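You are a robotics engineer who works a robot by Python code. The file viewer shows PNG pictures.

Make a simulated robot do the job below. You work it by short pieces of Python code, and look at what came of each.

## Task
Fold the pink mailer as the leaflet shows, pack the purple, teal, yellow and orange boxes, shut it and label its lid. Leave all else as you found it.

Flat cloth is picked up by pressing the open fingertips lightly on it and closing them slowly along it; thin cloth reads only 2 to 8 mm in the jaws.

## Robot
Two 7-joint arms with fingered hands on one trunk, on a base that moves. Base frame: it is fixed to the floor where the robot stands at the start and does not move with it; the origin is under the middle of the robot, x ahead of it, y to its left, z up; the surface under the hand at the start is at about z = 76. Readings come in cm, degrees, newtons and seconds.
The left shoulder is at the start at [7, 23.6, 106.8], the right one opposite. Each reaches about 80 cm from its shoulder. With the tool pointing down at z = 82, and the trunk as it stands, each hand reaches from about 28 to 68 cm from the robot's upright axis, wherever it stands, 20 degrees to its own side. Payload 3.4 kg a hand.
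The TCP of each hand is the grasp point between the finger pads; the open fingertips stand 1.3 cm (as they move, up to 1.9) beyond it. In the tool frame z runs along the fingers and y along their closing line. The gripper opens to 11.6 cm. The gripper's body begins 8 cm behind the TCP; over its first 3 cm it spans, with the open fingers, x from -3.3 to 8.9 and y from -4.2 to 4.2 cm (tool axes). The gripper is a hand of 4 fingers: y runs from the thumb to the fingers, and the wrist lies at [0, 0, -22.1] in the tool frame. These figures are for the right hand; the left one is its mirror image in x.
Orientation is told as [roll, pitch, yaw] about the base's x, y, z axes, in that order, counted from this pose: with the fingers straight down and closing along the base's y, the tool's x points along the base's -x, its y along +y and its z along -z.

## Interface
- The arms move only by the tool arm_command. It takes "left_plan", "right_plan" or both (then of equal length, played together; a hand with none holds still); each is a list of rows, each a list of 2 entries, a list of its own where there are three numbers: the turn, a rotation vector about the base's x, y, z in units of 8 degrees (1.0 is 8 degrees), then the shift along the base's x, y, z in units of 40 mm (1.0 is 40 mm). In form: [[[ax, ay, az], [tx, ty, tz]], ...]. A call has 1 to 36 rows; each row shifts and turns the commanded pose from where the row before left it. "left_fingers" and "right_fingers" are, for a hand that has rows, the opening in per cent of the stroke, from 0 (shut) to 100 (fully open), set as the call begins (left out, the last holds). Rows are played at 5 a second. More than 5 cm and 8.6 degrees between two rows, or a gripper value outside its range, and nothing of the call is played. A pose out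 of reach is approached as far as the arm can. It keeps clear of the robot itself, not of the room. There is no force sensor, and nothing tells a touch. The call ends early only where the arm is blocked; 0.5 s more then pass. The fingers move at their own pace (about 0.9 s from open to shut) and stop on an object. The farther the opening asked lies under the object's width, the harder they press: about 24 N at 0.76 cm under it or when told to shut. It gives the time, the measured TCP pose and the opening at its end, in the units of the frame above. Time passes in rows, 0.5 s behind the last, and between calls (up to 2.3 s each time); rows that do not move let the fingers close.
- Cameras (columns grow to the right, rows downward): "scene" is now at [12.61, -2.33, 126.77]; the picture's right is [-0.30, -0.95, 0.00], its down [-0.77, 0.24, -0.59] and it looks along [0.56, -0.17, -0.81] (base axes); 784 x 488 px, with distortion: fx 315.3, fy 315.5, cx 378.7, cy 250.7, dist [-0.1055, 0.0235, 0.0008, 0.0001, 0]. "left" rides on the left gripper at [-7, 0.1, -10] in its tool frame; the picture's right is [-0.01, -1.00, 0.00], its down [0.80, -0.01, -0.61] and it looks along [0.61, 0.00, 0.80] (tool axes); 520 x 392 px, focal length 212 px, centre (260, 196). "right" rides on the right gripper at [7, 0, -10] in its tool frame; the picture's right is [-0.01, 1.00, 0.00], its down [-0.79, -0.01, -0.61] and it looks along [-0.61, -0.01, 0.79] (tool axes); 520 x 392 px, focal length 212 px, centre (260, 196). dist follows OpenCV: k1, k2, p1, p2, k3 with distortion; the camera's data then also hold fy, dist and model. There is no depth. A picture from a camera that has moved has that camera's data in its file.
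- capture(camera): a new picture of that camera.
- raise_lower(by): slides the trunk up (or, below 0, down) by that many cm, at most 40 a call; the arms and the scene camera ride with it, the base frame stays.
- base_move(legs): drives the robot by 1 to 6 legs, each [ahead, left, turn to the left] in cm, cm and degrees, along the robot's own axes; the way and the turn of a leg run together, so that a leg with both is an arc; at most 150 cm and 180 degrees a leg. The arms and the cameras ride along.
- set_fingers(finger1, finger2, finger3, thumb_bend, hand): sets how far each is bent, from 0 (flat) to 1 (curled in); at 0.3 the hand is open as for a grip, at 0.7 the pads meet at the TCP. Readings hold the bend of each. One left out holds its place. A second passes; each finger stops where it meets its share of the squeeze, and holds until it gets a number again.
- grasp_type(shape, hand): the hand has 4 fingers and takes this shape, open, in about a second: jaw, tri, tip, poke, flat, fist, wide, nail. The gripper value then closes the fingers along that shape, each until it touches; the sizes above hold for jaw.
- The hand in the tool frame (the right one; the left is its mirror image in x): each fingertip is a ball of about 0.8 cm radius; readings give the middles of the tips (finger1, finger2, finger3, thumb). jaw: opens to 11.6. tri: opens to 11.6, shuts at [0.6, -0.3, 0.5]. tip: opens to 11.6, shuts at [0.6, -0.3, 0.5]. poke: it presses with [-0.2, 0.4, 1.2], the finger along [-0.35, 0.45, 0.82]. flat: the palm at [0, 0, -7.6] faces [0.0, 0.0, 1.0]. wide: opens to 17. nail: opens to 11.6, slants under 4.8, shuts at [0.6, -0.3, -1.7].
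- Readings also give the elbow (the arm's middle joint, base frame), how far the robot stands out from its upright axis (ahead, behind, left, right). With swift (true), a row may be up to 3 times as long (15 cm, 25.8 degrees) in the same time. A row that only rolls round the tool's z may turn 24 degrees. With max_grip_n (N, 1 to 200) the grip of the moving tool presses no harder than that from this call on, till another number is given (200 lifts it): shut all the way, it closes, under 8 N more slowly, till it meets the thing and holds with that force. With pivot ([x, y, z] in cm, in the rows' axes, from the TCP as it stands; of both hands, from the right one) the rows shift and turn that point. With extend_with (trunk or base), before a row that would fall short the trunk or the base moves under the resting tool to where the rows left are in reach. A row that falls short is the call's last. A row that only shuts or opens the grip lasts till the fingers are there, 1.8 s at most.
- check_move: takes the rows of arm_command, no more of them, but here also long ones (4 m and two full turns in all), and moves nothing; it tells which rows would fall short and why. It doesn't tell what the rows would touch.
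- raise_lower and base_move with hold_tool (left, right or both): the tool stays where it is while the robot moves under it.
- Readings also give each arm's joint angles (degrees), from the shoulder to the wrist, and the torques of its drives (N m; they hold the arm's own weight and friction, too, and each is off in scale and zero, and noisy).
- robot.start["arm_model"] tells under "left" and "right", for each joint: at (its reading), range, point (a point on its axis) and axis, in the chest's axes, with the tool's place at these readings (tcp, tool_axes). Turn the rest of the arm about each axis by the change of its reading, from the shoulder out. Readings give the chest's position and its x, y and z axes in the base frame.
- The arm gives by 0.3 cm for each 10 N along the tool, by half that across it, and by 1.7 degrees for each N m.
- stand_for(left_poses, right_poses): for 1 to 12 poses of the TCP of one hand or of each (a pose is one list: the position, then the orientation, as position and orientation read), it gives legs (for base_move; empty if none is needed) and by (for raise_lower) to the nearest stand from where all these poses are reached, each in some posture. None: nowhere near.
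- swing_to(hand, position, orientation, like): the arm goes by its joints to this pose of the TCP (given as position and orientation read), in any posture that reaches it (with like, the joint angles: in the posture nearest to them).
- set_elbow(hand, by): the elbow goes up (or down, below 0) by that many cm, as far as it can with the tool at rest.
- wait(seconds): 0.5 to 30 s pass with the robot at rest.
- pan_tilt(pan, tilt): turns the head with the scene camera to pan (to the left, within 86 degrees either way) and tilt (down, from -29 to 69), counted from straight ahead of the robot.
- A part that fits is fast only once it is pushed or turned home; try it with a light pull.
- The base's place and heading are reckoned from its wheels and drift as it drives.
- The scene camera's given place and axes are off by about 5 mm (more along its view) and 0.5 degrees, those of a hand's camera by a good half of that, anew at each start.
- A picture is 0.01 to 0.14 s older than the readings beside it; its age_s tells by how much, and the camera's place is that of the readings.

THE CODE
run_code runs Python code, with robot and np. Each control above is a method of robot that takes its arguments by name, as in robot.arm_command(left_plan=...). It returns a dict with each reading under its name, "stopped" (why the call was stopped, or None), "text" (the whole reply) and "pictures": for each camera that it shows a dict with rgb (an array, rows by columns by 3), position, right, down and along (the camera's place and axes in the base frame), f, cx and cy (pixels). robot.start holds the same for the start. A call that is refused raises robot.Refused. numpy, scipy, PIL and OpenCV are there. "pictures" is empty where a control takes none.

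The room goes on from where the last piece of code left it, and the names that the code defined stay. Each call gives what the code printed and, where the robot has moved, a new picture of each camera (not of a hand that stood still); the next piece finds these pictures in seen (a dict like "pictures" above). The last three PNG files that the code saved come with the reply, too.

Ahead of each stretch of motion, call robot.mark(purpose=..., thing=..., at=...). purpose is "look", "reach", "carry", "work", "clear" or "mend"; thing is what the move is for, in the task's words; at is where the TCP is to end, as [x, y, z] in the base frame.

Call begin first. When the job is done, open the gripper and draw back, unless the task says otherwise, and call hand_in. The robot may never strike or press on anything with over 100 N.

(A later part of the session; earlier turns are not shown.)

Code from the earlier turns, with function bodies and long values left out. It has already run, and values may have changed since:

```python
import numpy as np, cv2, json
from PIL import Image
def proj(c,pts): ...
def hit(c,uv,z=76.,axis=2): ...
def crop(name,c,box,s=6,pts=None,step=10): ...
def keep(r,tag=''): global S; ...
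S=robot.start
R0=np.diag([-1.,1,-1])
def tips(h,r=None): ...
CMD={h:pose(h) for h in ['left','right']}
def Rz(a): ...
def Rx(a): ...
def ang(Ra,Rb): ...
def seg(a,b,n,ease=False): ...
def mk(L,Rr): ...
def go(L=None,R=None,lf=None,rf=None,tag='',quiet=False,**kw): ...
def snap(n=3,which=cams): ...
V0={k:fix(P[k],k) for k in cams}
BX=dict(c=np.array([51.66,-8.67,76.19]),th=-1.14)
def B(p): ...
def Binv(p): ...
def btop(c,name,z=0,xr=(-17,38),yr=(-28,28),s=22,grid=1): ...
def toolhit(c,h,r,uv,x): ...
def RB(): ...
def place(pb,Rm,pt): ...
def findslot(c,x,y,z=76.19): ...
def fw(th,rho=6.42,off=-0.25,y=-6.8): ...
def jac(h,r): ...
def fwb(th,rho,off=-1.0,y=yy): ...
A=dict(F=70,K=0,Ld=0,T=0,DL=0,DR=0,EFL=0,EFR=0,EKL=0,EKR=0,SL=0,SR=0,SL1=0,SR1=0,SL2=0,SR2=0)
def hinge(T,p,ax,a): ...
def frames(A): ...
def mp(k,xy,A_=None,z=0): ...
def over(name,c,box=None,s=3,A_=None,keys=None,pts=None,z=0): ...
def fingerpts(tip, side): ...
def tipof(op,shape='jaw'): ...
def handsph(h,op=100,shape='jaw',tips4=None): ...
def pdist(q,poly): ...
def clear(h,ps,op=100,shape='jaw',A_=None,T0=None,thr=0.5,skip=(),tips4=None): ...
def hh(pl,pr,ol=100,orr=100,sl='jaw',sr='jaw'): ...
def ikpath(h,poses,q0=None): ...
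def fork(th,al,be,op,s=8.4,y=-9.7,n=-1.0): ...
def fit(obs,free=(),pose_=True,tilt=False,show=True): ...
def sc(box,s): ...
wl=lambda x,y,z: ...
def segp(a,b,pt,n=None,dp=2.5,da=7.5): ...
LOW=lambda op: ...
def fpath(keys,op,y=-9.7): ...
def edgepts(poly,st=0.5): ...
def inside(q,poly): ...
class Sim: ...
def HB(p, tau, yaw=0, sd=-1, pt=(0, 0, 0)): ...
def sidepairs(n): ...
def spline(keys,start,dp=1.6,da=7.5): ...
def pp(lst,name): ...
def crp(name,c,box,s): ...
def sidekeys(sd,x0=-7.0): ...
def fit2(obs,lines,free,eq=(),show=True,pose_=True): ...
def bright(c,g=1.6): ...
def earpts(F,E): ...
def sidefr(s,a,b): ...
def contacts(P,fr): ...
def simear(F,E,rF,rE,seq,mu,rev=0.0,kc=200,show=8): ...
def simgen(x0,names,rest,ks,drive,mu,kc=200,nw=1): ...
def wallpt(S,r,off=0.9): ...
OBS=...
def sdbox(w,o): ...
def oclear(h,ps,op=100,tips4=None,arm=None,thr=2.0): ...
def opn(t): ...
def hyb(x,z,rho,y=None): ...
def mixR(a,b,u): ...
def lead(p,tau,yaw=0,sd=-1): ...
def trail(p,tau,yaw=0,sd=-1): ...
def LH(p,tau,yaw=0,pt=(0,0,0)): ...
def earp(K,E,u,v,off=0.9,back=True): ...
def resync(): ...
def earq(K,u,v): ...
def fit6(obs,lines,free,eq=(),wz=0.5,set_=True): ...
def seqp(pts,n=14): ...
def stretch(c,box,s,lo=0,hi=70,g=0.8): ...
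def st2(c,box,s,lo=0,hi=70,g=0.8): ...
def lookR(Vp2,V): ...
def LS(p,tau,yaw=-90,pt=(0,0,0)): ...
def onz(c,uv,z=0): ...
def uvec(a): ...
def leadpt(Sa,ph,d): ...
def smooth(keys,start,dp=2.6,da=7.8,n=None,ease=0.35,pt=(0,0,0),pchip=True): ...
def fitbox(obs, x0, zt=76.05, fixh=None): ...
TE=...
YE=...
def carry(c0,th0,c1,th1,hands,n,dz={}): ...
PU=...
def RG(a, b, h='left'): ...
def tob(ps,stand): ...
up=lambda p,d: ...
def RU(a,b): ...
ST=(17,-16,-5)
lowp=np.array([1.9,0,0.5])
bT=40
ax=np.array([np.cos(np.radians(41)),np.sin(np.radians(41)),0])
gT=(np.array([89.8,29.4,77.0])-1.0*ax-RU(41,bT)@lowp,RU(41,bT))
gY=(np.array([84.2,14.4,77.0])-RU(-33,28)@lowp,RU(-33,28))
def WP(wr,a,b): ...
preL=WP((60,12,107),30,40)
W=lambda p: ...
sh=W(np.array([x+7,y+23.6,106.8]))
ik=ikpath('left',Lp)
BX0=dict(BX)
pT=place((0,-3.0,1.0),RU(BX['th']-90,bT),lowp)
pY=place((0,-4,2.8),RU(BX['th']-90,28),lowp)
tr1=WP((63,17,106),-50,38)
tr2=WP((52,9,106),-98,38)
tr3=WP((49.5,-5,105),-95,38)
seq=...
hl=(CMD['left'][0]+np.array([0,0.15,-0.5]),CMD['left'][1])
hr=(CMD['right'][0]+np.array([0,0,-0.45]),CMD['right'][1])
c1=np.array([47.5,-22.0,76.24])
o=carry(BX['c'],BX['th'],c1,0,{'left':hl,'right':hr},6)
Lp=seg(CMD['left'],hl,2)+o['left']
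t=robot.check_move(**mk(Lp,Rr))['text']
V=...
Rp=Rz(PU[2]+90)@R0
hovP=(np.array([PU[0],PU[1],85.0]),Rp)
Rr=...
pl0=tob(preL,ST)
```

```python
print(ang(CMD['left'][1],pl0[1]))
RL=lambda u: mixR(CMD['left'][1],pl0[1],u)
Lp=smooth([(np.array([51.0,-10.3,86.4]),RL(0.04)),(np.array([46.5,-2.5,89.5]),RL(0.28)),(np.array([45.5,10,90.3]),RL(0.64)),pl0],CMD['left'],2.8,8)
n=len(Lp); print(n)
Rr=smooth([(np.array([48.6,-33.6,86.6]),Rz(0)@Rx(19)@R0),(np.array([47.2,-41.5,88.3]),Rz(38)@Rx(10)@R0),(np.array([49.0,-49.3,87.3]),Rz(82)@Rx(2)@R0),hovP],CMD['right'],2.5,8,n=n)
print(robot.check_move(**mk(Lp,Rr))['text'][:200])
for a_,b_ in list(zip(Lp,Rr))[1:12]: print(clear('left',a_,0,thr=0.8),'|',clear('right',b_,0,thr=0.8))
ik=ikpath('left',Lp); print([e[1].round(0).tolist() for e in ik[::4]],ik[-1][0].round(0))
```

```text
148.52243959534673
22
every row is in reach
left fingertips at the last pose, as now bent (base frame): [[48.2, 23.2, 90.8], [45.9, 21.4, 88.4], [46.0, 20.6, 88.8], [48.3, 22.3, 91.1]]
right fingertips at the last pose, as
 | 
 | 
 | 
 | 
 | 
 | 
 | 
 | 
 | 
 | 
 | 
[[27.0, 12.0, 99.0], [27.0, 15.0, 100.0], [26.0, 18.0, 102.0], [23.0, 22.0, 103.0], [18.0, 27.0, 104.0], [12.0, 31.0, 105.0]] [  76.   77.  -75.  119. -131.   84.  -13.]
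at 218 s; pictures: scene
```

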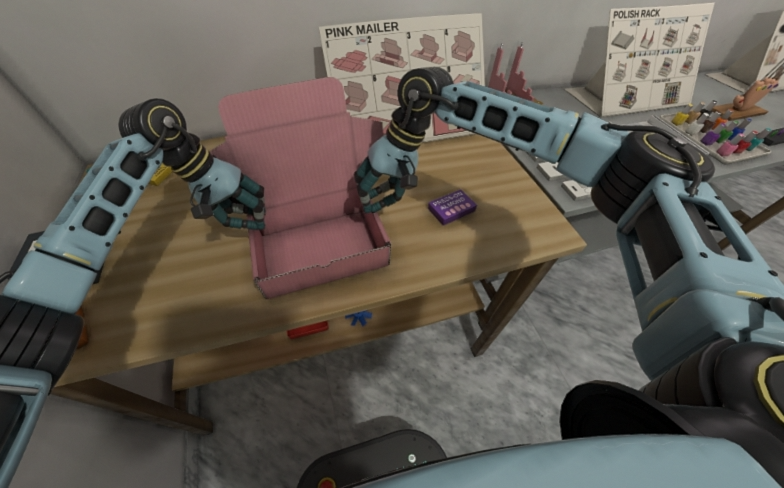

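```python
robot.mark(purpose='clear',thing='pink mailer',at=[float(v) for v in Rr[3][0].round(1)])
r=go(L=Lp[:4],R=Rr[:4],tag='off box',quiet=True)
robot.mark(purpose='reach',thing='purple box',at=[float(v) for v in Rr[-1][0].round(1)])
r=go(L=Lp[4:],R=Rr[4:],lf=75,rf=78,tag='to purple')
V=snap(6)
def boxpts(x,zt=76.05):
    P3=lambda s: np.array([x[0],x[1],zt])+Rz(x[2])@np.array([s[0]*x[3]/2,s[1]*x[4]/2,s[2]*x[5]])
    E=[((-1,-1,1),(1,-1,1)),((1,-1,1),(1,1,1)),((1,1,1),(-1,1,1)),((-1,1,1),(-1,-1,1))]+[((a,b,0),(a,b,1)) for a in (-1,1) for b in (-1,1)]
    return np.concatenate([P3(a)+(P3(b)-P3(a))*np.linspace(0,1,14)[:,None] for a,b in E])
def ovp(name,c,P_,box=None,s=2):
    box=box or (0,0,c['rgb'].shape[1],c['rgb'].shape[0]); im=crop(None,c,box,s,step=10 if s>3 else 20)
    for u,v in proj(c,P_):
        if abs(u)<3e3 and abs(v)<3e3: cv2.circle(im,(int(round((u-box[0]+.5)*s-.5)),int(round((v-box[1]+.5)*s-.5))),1,(0,255,255),-1)
    Image.fromarray(im).save(name)
ovp('a.png',bright(V['right'],0.7),boxpts(PU))
over('b.png',bright(V['scene'],0.7),(170,60,440,330),4)
```

```text
left p [47.24 21.41 90.09] ori [0.4, -40.3, 34.8] err [0.12 0.08 0.02] [ 0.4 -0.1 -0. ] open 8.73 elb [10.52, 30.93, 107.55] q [97.4, 78.6, -97.7, 120.0, -128.8, 80.6, -9.7]
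right p [ 50.03 -51.34  84.87] ori [0.4, 0.1, 101.9] err [ 0.07  0.08 -0.13] [-0.2  0.4  0. ] open 9.12 elb [21.5, -62.03, 106.71] q [89.3, 51.9, -88.5, 78.3, -90.7, 91.1, 14.6]
at 225 s; pictures: scene, right, left, a.png, b.png
```

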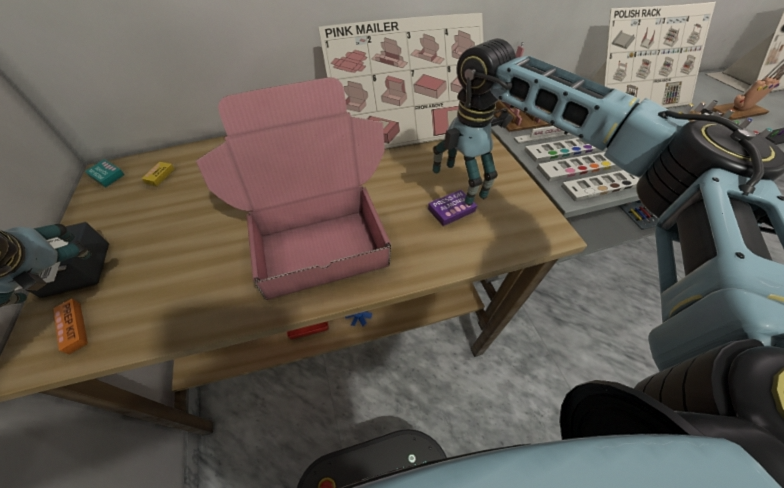

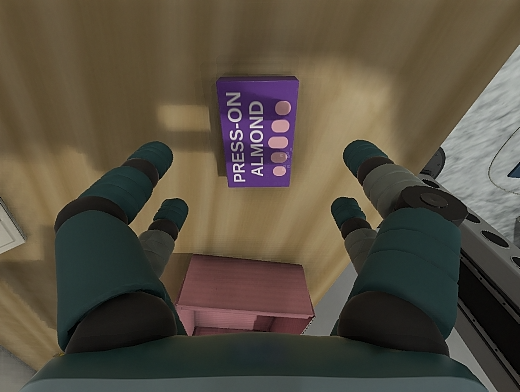

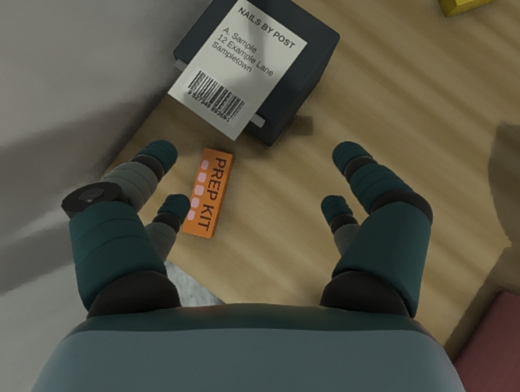

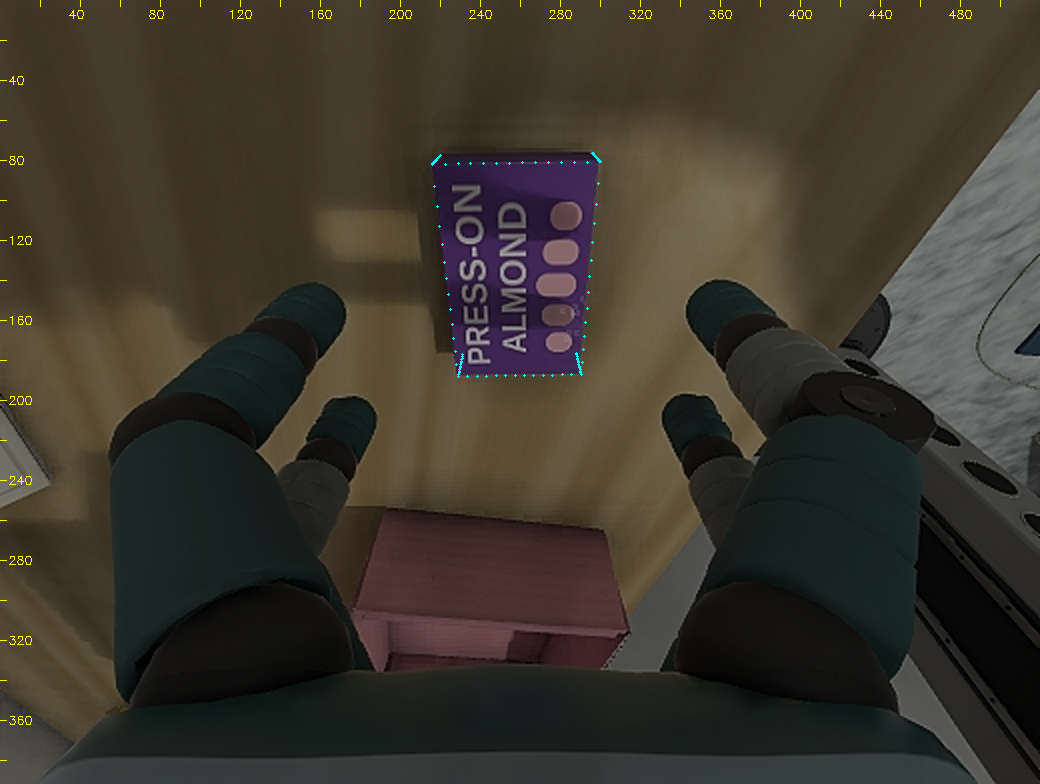

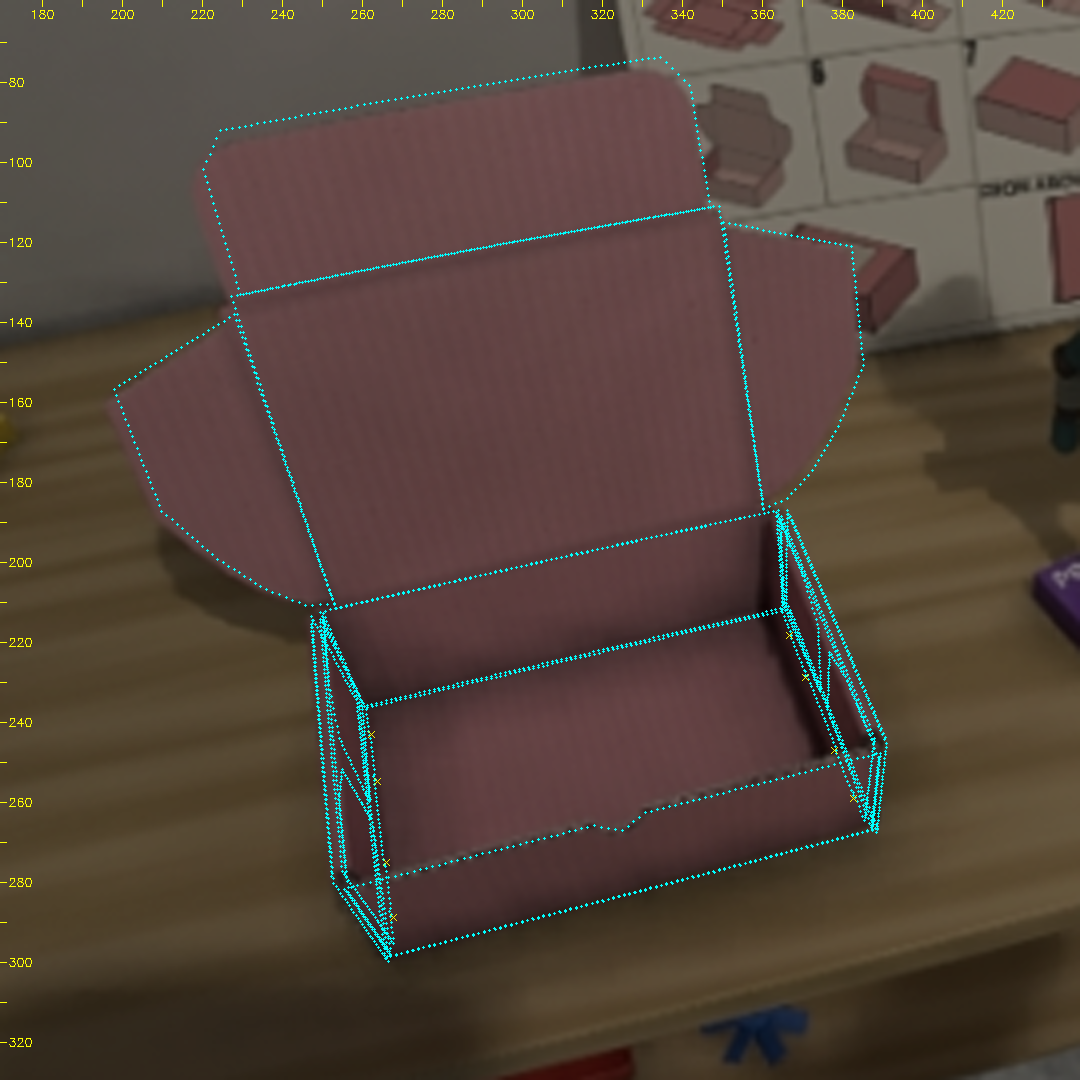

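```python
VL=V
gP=(np.array([PU[0],PU[1],77.7]),Rp)
robot.mark(purpose='reach',thing='purple box',at=[float(v) for v in gP[0].round(1)])
r=go(R=smooth([gP],CMD['right'],1.7),tag='down purple',quiet=True)
r=go(R=[gP]*2,rf=0,max_grip_n=12,tag='grip purple')
print(r['right_fingertips'])
V=snap(2,('right',)); ovp('a.png',bright(V['right'],0.7),boxpts(PU))
```

```text
left p [47.26 21.46 90.01] ori [0.3, -40.3, 35.1] err [ 0.14  0.13 -0.06] [ 0.4 -0.1  0.2] open 8.73 elb [10.54, 30.92, 107.64] q [97.4, 78.6, -97.7, 120.0, -128.7, 80.6, -9.8]
right p [ 50.12 -51.37  77.55] ori [0.4, 0.1, 101.9] err [ 0.16  0.05 -0.15] [-0.2  0.4  0. ] open 5.11 elb [21.55, -61.67, 103.96] q [81.9, 50.8, -90.4, 76.5, -93.5, 82.5, 14.2]
[[1.85, 3.49, 0.53], [-1.93, 3.41, 0.51], [-1.92, -3.39, 0.46], [1.82, -3.2, 0.43]]
at 229 s; pictures: scene, right, a.png
```

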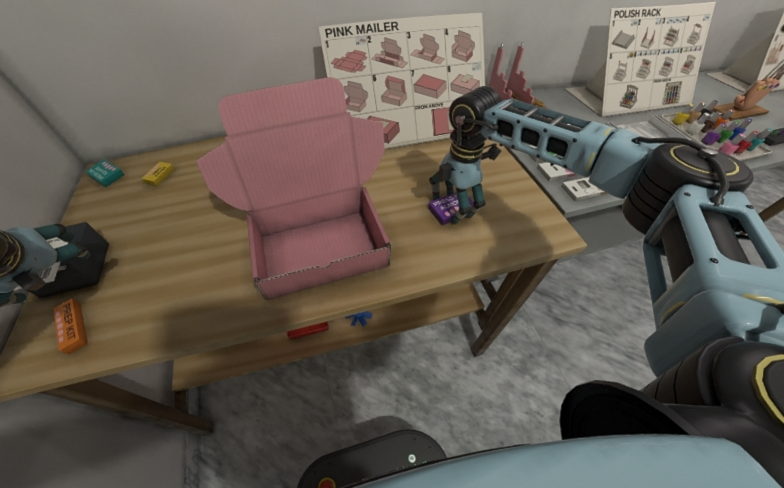

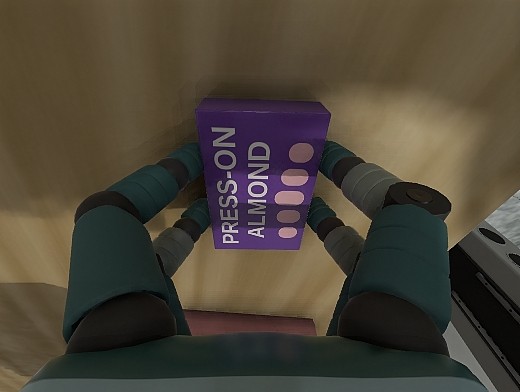

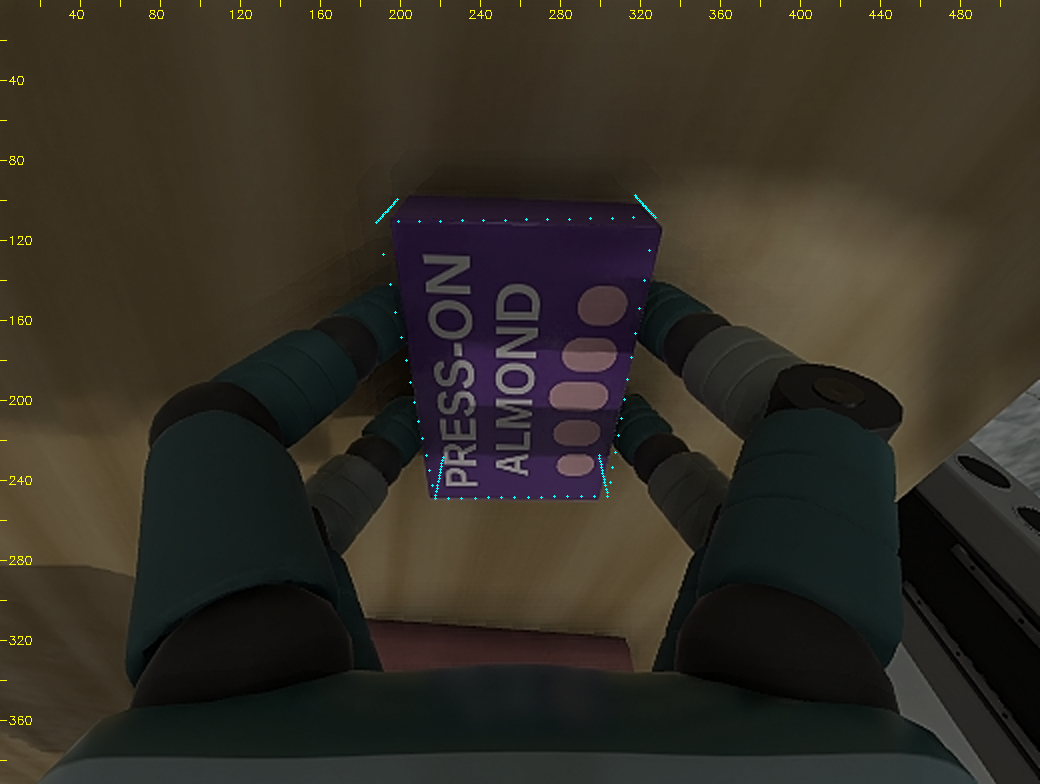

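```python
pP=(B((0.4,4.1,0))*np.array([1,1,0])+np.array([0,0,77.9]),Rz(BX['th']+1.5)@R0)
Rr=smooth([(gP[0]+np.array([-0.3,0.8,5.5]),Rz(95)@R0),(np.array([48.3,-42,87.6]),Rz(65)@R0),(np.array([47.6,-26,88]),Rz(20)@R0),(pP[0]+np.array([0,-0.3,6.0]),pP[1]),pP],CMD['right'],2.9,8)
print(len(Rr),[c_ for c_ in [clear('right',p,48,thr=0.7,skip=('base',)) for p in Rr] if c_ and 'table' not in c_])
robot.mark(purpose='carry',thing='purple box',at=[float(v) for v in pP[0].round(1)])
r=go(R=Rr,tag='carry purple')
V=snap(2,('right','scene')); over('a.png',bright(V['right'],0.7),None,2)
```

```text
20 []
left p [47.16 21.51 90.09] ori [0.3, -40.3, 35.2] err [0.04 0.18 0.02] [ 0.4 -0.1  0.3] open 8.73 elb [10.51, 31.08, 107.34] q [97.5, 78.6, -97.6, 120.1, -128.7, 80.7, -9.7]
right p [ 47.81 -17.35  77.88] ori [0.5, 0.1, 1.3] err [ 0.11  0.05 -0.02] [ 0.5  0.1 -0.2] open 5.11 elb [29.33, -42.02, 102.7] q [82.0, 4.9, -90.6, 63.3, -96.2, 84.9, 147.2]
at 234 s; pictures: scene, right, a.png
```

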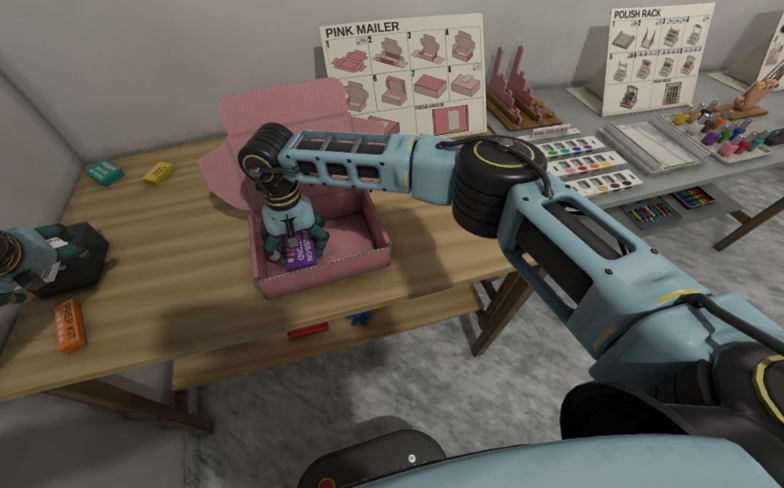

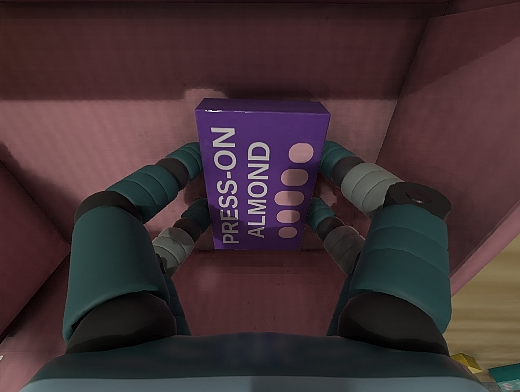

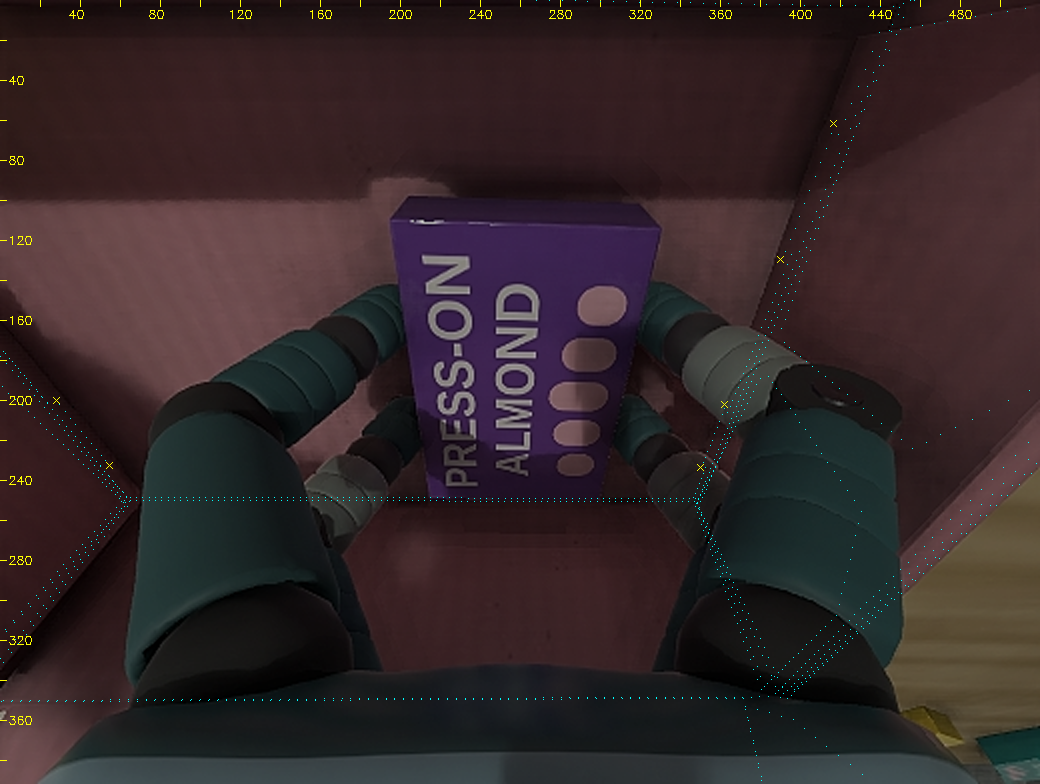

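```python
pP2=up(pP,-0.15)
robot.mark(purpose='clear',thing='purple box',at=[36.0,-49.0,93.0])
r=go(R=[pP2],rf=57,max_grip_n=200,tag='release purple',quiet=True)
parkR=(np.array([36.0,-49.0,93.0]),Rz(55)@R0)
Rr=smooth([(pP[0]+np.array([-0.2,-0.6,7.5]),pP[1]),(np.array([44,-28,90.5]),Rz(15)@R0),parkR],CMD['right'],3.6,8)
print(len(Rr),[c_ for c_ in [clear('right',p,57,thr=0.5,skip=('base',)) for p in Rr] if c_ and 'table' not in c_])
r=go(R=Rr,tag='park R')
V=snap(3); over('a.png',bright(V['scene'],0.7),(170,60,440,330),4)
print(S['stands out'],S['robot x, y, heading'])
```

```text
12 []
left p [47.19 21.47 90.13] ori [0.4, -40.3, 35.0] err [0.07 0.14 0.06] [ 0.4 -0.1  0.2] open 8.73 elb [10.62, 30.91, 107.72] q [98.5, 78.5, -98.7, 119.9, -128.5, 80.6, -9.8]
right p [ 36.09 -48.96  92.95] ori [0.1, 0.0, 54.9] err [ 0.09  0.04 -0.05] [ 0.1  0.1 -0.1] open 6.63 elb [13.33, -67.92, 107.83] q [92.2, 72.7, -76.8, 116.8, -82.4, 103.3, 80.2]
[57.6, 26.3, 56.5, 55.6] [-4.84, -18.55, 0.1]
at 239 s; pictures: scene, right, a.png
```

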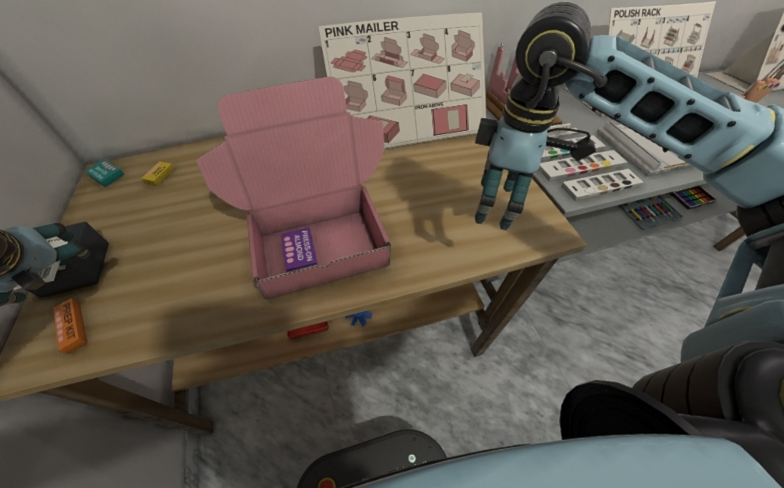

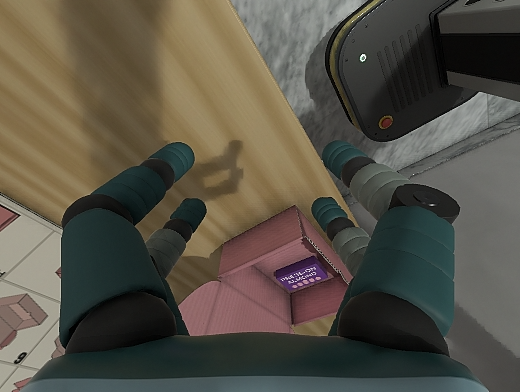

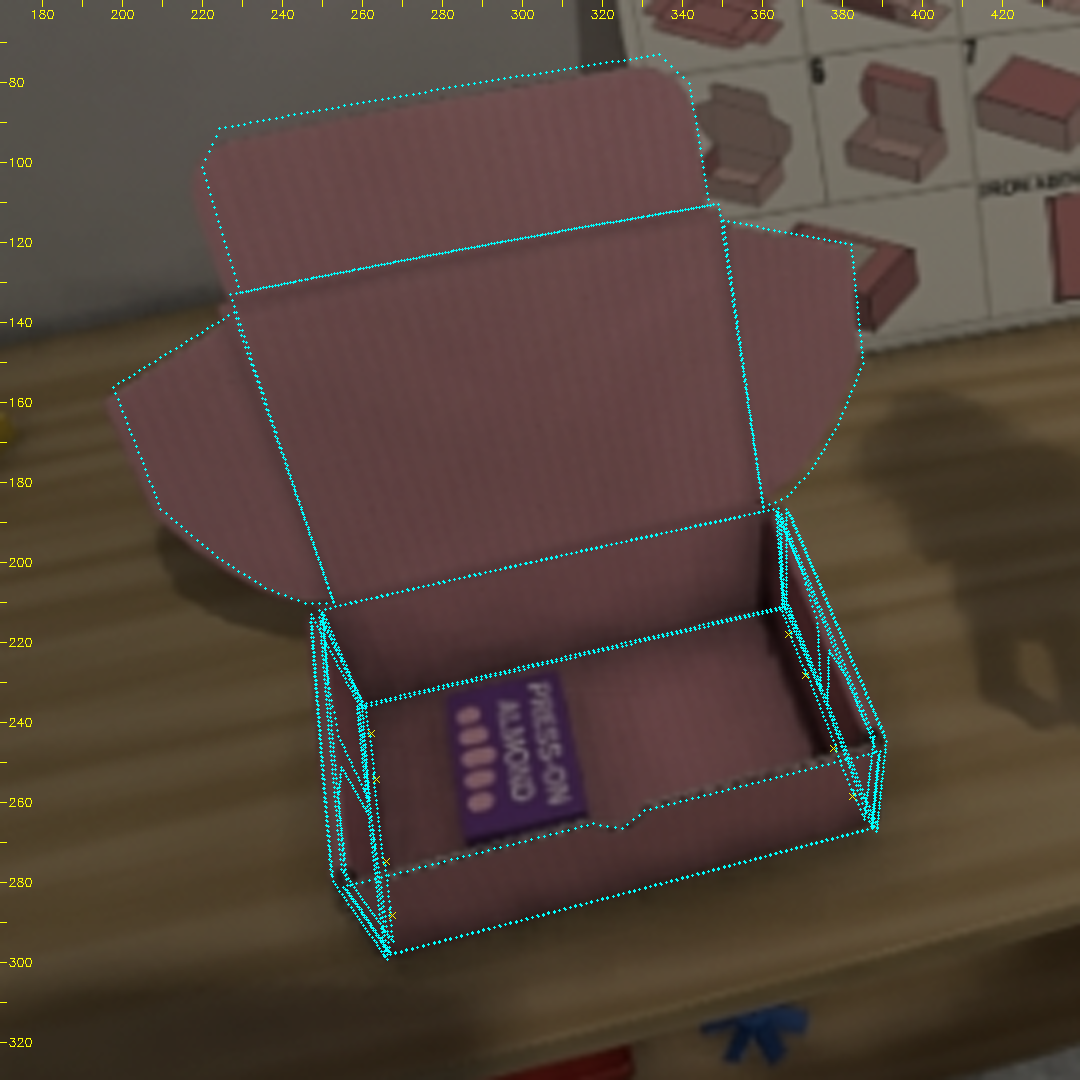

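```python
cs=V['scene']
crp('a.png',st2(cs,None,1,0,110),(120,370,260,488),6)
print(hit(cs,np.array([(197,395),(197,440),(199,480)]),0).round(1))
print(hit(V0['scene'],np.array([(251,395),(252,440),(254,480)]),0).round(1))
for z in (5,8,10): print(z,hit(cs,np.array([(183,440),(184,480)]),z).round(1).tolist(),hit(V0['scene'],np.array([(239,440),(242,480)]),z).round(1).tolist())
Image.fromarray(cv2.resize(st2(cs,None,1,0,140)['rgb'][0:300,0:330],None,fx=3,fy=3,interpolation=cv2.INTER_CUBIC)).save('b.png')
```

```text
[[52.1 39.  -0. ]
 [35.8 39.2 -0. ]
 [22.7 38.8  0. ]]
[[51.1 37.   0. ]
 [35.2 38.3  0. ]
 [22.4 39.  -0. ]]
5 [[36.0, 41.8, 5.0], [23.4, 41.4, 5.0]] [[35.5, 41.1, 5.0], [23.1, 41.2, 5.0]]
8 [[35.3, 40.2, 8.0], [23.0, 39.8, 8.0]] [[34.9, 40.0, 8.0], [22.8, 40.2, 8.0]]
10 [[34.8, 39.2, 10.0], [22.8, 38.8, 10.0]] [[34.6, 39.3, 10.0], [22.7, 39.4, 10.0]]
at 239 s; pictures: a.png, b.png
```

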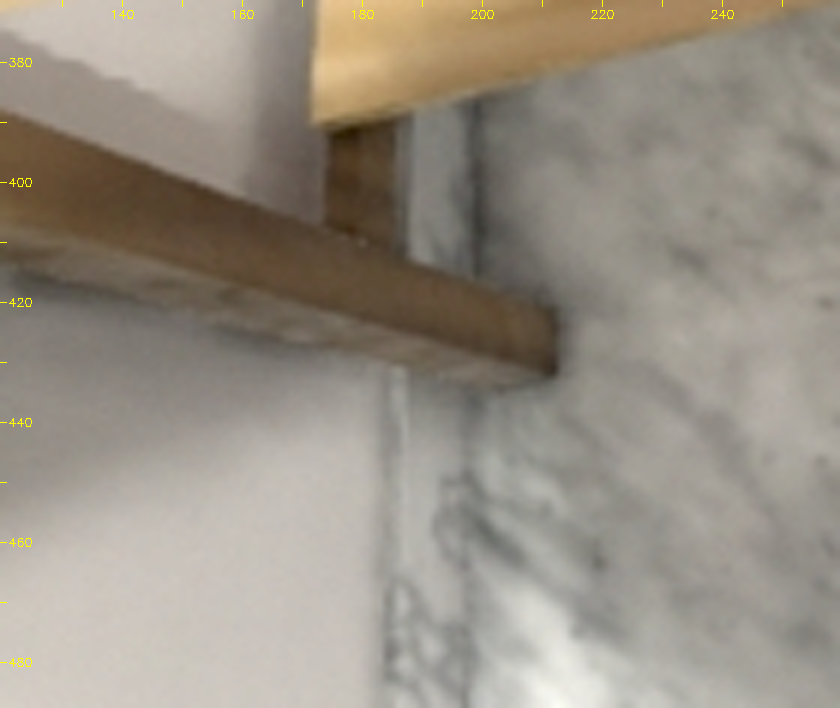

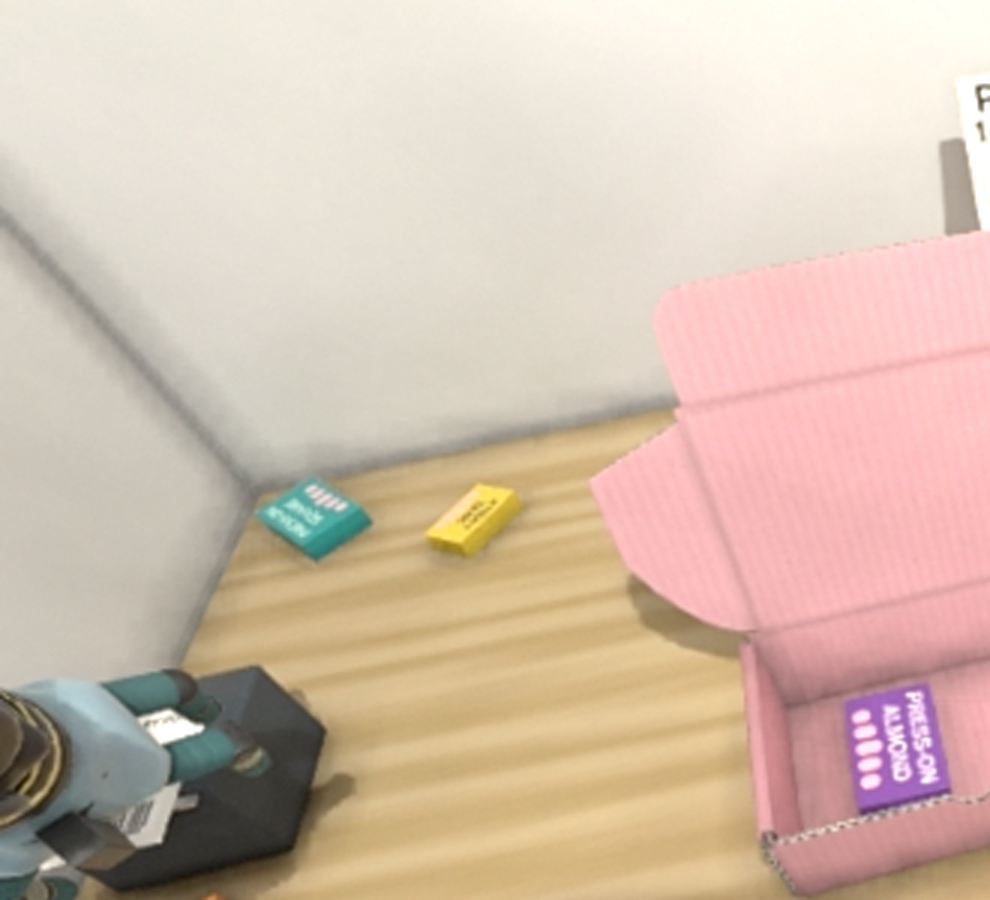

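```python
OBS['wall']=((50,49.5,100),(100,10,100),-1.1)
ST=(18,-18.6,-5); x,y,hd=S['robot x, y, heading']
W=lambda p: np.array([ST[0],ST[1],0])+Rz(ST[2]-hd)@(p-np.array([x,y,0])); sh=W(np.array([x+7,y+23.6,106.8])); print(sh)
pT=place((0,-3.0,1.0),RU(BX['th']-90,bT),lowp); pY=place((0,-4,2.8),RU(BX['th']-90,28),lowp)
tr1=WP((64,16,106),-50,38); tr2=WP((53,7,106),-104,38); tr3=WP((50,-7,105),-98,38)
seq=[up(gT,4),gT,up(gT,7),tr1,tr2,tr3,up(pT,8),pT,up(pT,9),tr3,tr2,tr1,up(gY,5),gY,up(gY,8),tr1,tr2,tr3,up(pY,7),pY]
Lp=spline([tob(p,ST) for p in seq],CMD['left'],30,50); print(len(Lp))
print(robot.check_move(**mk(Lp,None))['text'][:300])
for p in seq[:10]: print(p[0].round(0),round(np.linalg.norm(p[0]-p[1][:,2]*22.1-sh),1),clear('left',p,60,thr=1.5,skip=('base',)),oclear('left',p,60))
for d in (1,2):
    g=(gT[0]+d*ax,gT[1]); print(d,robot.check_move(**mk(spline([tob(up(g,4),ST),tob(g,ST)],CMD['left'],30,50),None))['text'][:120])
```

```text
[ 27.07019286   4.28430907 106.8       ]
24
every row is in reach
left fingertips at the last pose, as now bent (base frame): [[30.5, -25.6, 80.8], [30.1, -22.3, 79.0], [20.0, -23.2, 79.1], [20.3, -26.5, 80.7]]
[90. 29. 83.] 55.0  
[90. 29. 79.] 55.6 table/f2tip 0.2 
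[90. 29. 86.] 54.6  
[73.  6. 89.] 38.8  
[50. -6. 89.] 26.1  
[ 48. -20.  88.] 25.6  
[ 47. -26.  87.] 25.8  
[ 47. -26.  79.] 27.9 table/f2tip 0.4 
[ 47. -26.  88.] 25.7  
[ 48. -20.  88.] 25.6  
1 every row is in reach
left fingertips at the last pose, as now bent (base frame): [[60.8, 41.4, 79.4], [58.8, 39.3, 77.0
2 every row is in reach
left fingertips at the last pose, as now bent (base frame): [[61.5, 42.1, 79.4], [59.5, 40.0, 77.0
at 239 s; pictures: scene
```

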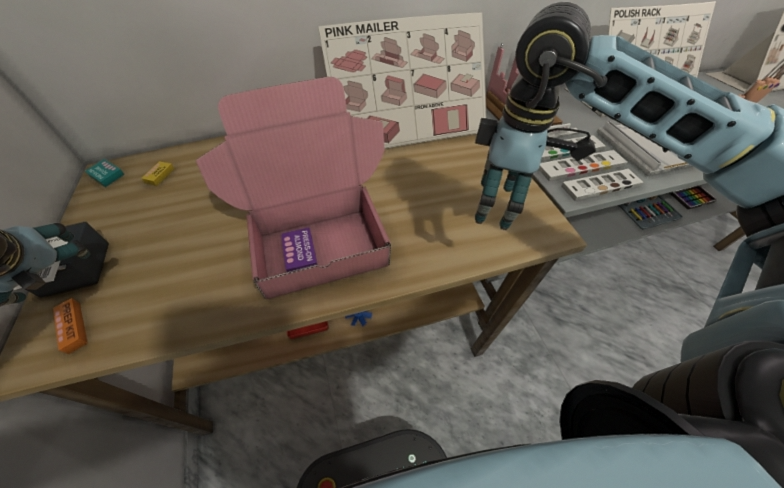

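```python
ST=(17,-18.6,-5)
robot.mark(purpose='reach',thing='teal box',at=[72.0,17.0,90.0])
r=keep(robot.base_move(legs=[[21.8,0.5,-5.1]]),'base fwd')
print(r['text'][:1500]); resync()
V=snap(6)
over('a.png',bright(V['scene'],0.7),None,1)
ovp('b.png',bright(V['left'],0.7),np.r_[boxpts(TE),boxpts(YE)])
```

```text
clock: 241.2
left_position: [72.08, 16.5, 90.04]
left_orientation: [0.4, -40.4, 30.0]
left_opening: 8.73
left_shape: jaw
left_bend: [0.4, 0.4, 0.4, 0.39]
left_fingertips: [[-1.85, 5.22, 0.4], [1.95, 5.07, 0.49], [1.89, -5.08, 0.35], [-1.8, -5.05, 0.51]]
left_joint angles: [98.5, 78.5, -98.7, 119.8, -128.5, 80.6, -9.8]
left_joint torques: [7.51, -0.24, 6.37, -0.61, -0.54, -0.03, 0.1]
left_elbow: [36.48, 29.22, 107.59]
right_position: [54.91, -52.66, 92.82]
right_orientation: [0.2, 0.2, 49.9]
right_opening: 6.63
right_shape: jaw
right_bend: [0.47, 0.47, 0.47, 0.48]
right_fingertips: [[1.92, 4.17, 0.57], [-1.85, 4.09, 0.47], [-1.93, -4.17, 0.43], [1.91, -4.07, 0.44]]
right_joint angles: [92.1, 72.7, -76.8, 116.8, -82.4, 103.3, 80.2]
right_joint torques: [6.93, 0.53, 6.39, 1.16, 0.04, 0.17, 0.03]
right_elbow: [30.4, -69.54, 107.72]
trunk travel left (down, up): [-57.4, 36.6]
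robot x, y, heading: [16.99, -19.5, -4.9]
stands out: [57.6, 26.3, 56.4, 55.6]
chest position: [17.01, -19.31, 106.71]
chest axes: [[0.9962, -0.0876, -0.003], [0.0876, 0.9962, 0.0], [0.003, -0.0002, 1.0]]
head pan, tilt: [-17.3, 53.8]
left cmd-meas [ 0.   -0.01 -0.  ]
right cmd-meas [-0.07  0.07  0.08]
at 241 s; pictures: scene, right, left, a.png, b.png
```

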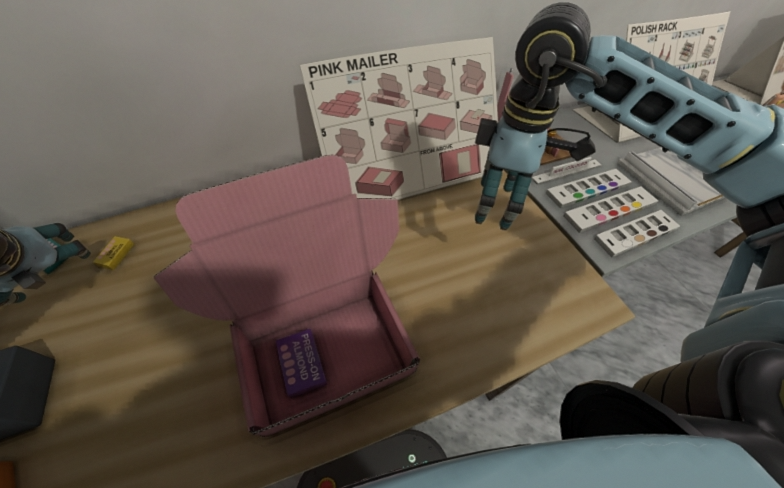

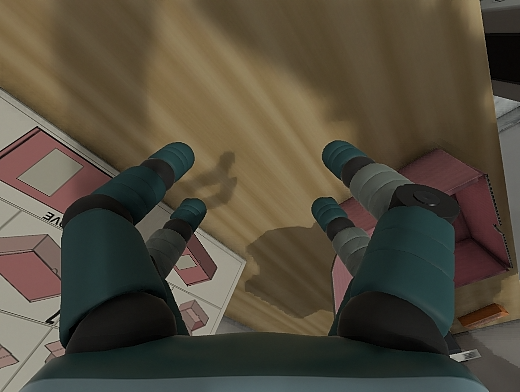

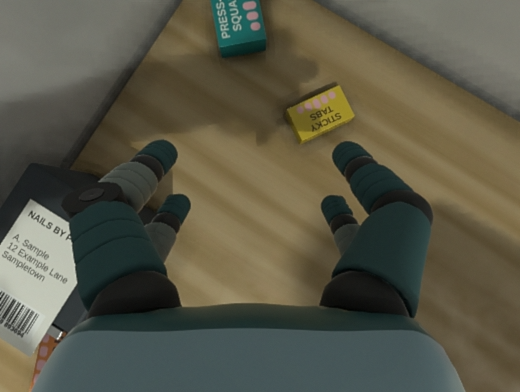

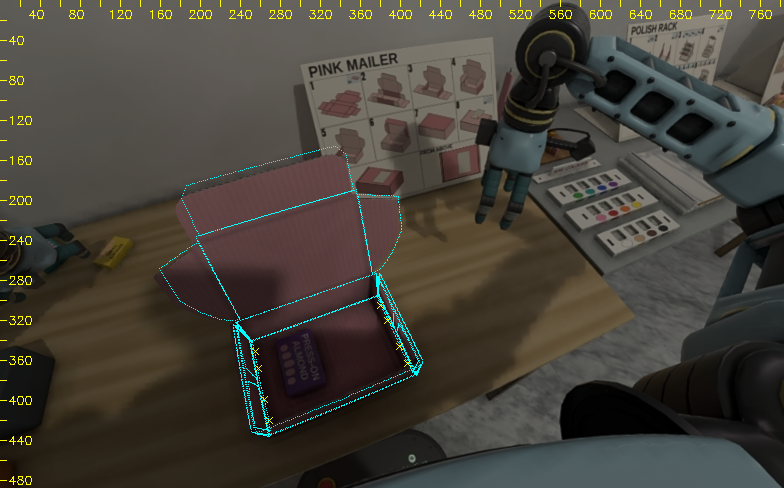

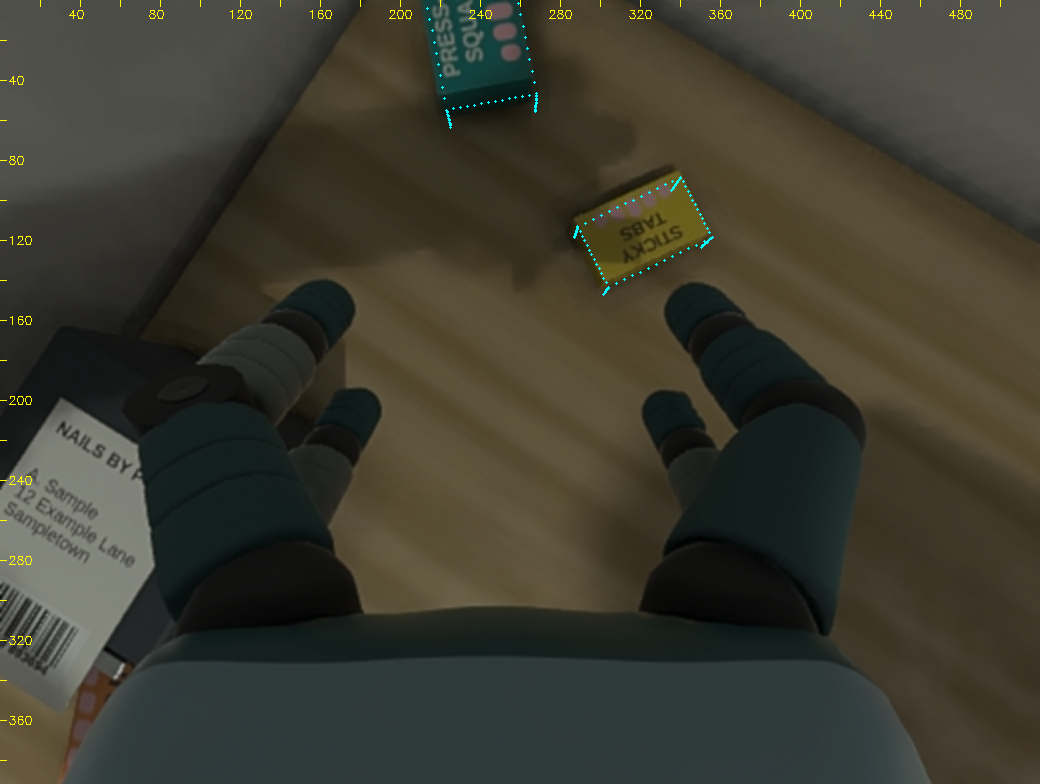

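```python
VLF=V; cl,cs=V['left'],V['scene']
crp('a.png',st2(cl,None,1,0,170),(195,0,375,160),6)
crp('b.png',st2(cs,None,1,0,170),(85,225,145,278),12)
```

```text
at 241 s; pictures: a.png, b.png
```

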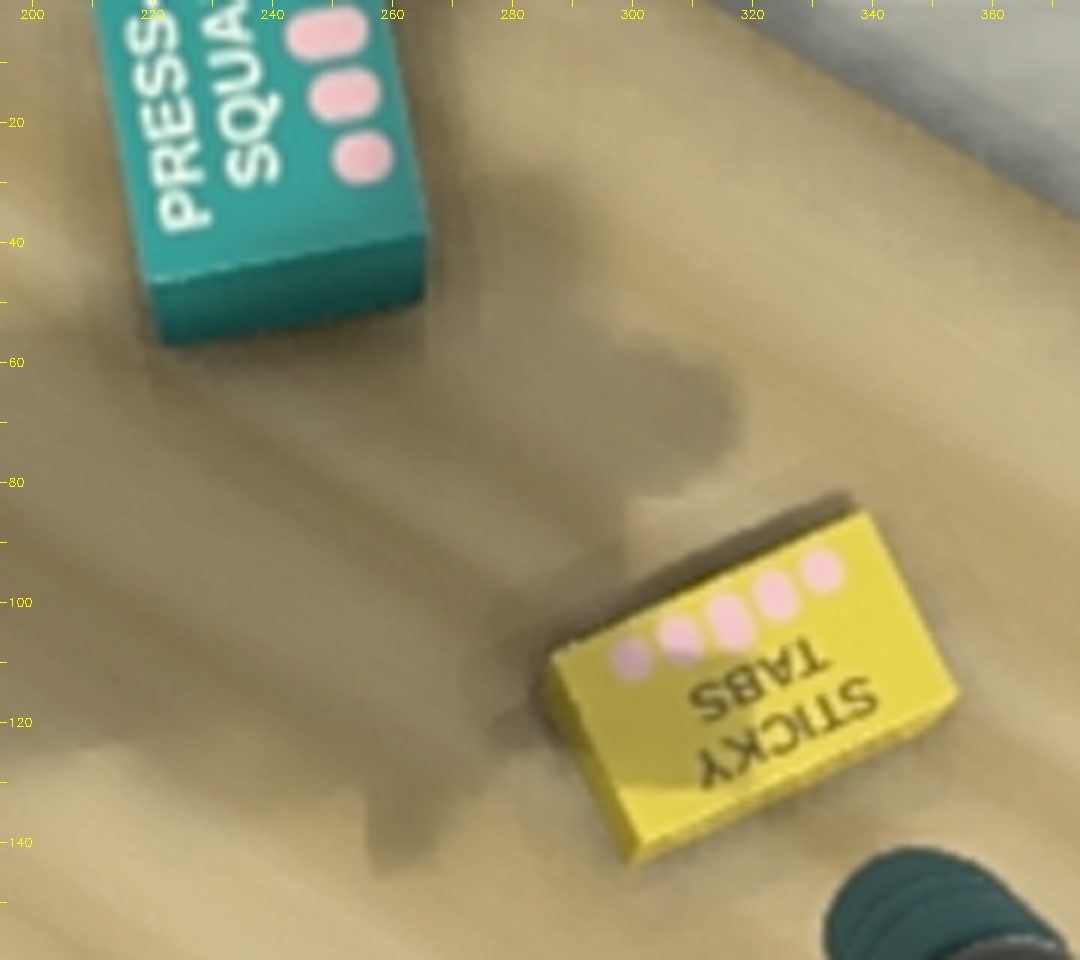

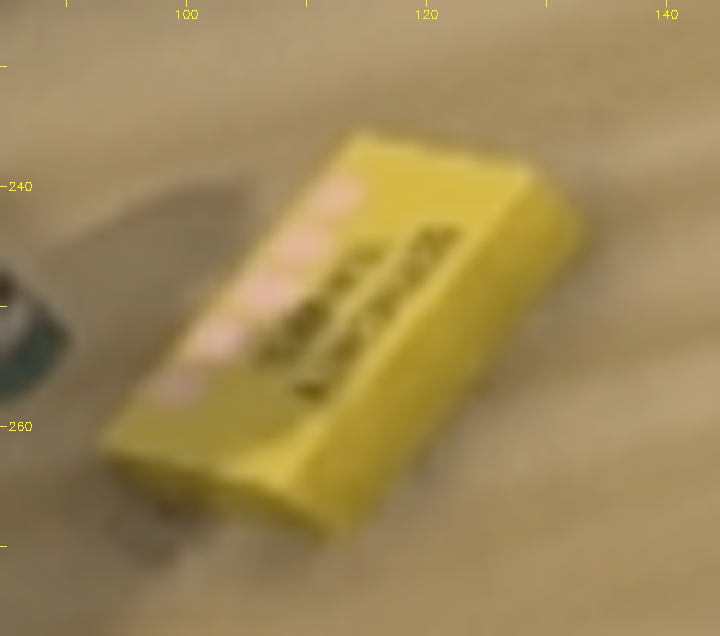

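```python
YE=fitbox([(cl,(286.5,108.8),(-1,1,1)),(cl,(339,84.3),(1,1,1)),(cl,(354.8,114.8),(1,-1,1)),(cl,(301,140.3),(-1,-1,1)),(cl,(300,144),(-1,-1,0)),(cl,(285.3,115),(-1,1,0)),
 (cs,(92.8,261.7),(-1,1,1)),(cs,(114,235.2),(1,1,1)),(cs,(129.2,238.3),(1,-1,1)),(cs,(108.3,264.8),(-1,-1,1)),(cs,(112.5,269.5),(-1,-1,0)),(cs,(133.3,243.3),(1,-1,0))],YE)
TE0=TE.copy()
# teal: near end from the hand camera, length from the earlier scene fit
a=hit(cl,np.array([(221.7,57.8),(265.3,50.0)]),76.05); print(a.round(2),np.linalg.norm(a[0]-a[1]))
for h_ in (1.5,1.8,2.0,2.2):
    b=hit(cl,np.array([(219.3,46.6),(266.2,38.0),(210.7,0.5),(257.7,0.5)]),76.05+h_); print(h_,b.round(2).tolist(),np.degrees(np.arctan2(*(b[2]-b[0])[1::-1])).round(1),np.degrees(np.arctan2(*(b[3]-b[1])[1::-1])).round(1))
print(hit(cl,np.array([(249,5),(252,15.5),(255,25.5)]),78.0).round(2))
```

```text
[ 84.71  14.93 -33.84   7.03   4.16   1.55] [0.4 0.3 0.4 0.9 0.6 0.4 0.5 0.2 0.2 0.4 0.5 0.8]
[[85.29 29.4  76.05]
 [89.05 25.09 76.05]] 5.713815385756268
1.5 [[85.55, 29.58, 77.55], [89.4, 25.22, 77.55], [90.07, 33.54, 77.55], [93.02, 28.56, 77.55]] 41.2 42.7
1.8 [[85.38, 29.41, 77.85], [89.18, 25.1, 77.85], [89.84, 33.32, 77.85], [92.76, 28.4, 77.85]] 41.2 42.7
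2.0 [[85.27, 29.3, 78.05], [89.04, 25.02, 78.05], [89.69, 33.18, 78.05], [92.58, 28.29, 78.05]] 41.2 42.7
2.2 [[85.15, 29.19, 78.25], [88.89, 24.94, 78.25], [89.54, 33.03, 78.25], [92.41, 28.19, 78.25]] 41.2 42.7
[[91.6  28.93 78.  ]
 [90.64 27.95 78.  ]
 [89.74 26.99 78.  ]]
at 241 s; pictures: none, as the robot has not moved
```

```python
TE=np.array([90.5,30.15,41.5,8.9,5.7,2.0])
ax=np.array([np.cos(np.radians(41.5)),np.sin(np.radians(41.5)),0]); RT=RU(41.5,40)
gT=(np.array([TE[0],TE[1],77.1])-0.7*ax-RT@lowp,RT)
hT=(gT[0]-2.5*RT[:,2]+np.array([0,0,1.8]),RT)
Lp=smooth([hT],CMD['left'],3.0); print(len(Lp),robot.check_move(**mk(Lp+[gT],None))['text'][:60])
robot.mark(purpose='reach',thing='teal box',at=[float(v) for v in gT[0].round(1)])
r=go(L=Lp,tag='to teal')
V=snap(3,('left',)); ovp('a.png',bright(V['left'],0.7),np.r_[boxpts(TE),boxpts(YE)])
```

```text
8 every row is in reach
left fingertips at the last pose, as n
left p [89.56 29.32 82.4 ] ori [0.1, -39.8, 41.7] err [-0.06 -0.05 -0.02] [-0.1  0.2  0.3] open 8.73 elb [48.71, 19.18, 104.63] q [84.8, 44.5, -96.8, 43.1, -118.6, 54.7, -31.3]
right p [ 54.8  -52.65  92.97] ori [0.1, -0.1, 49.9] err [-0.04 -0.06  0.07] [ 0.2 -0.3  0. ] open 6.63 elb [30.44, -69.35, 107.83] q [92.2, 72.9, -76.7, 117.1, -82.3, 103.3, 80.3]
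at 244 s; pictures: scene, left, a.png
```

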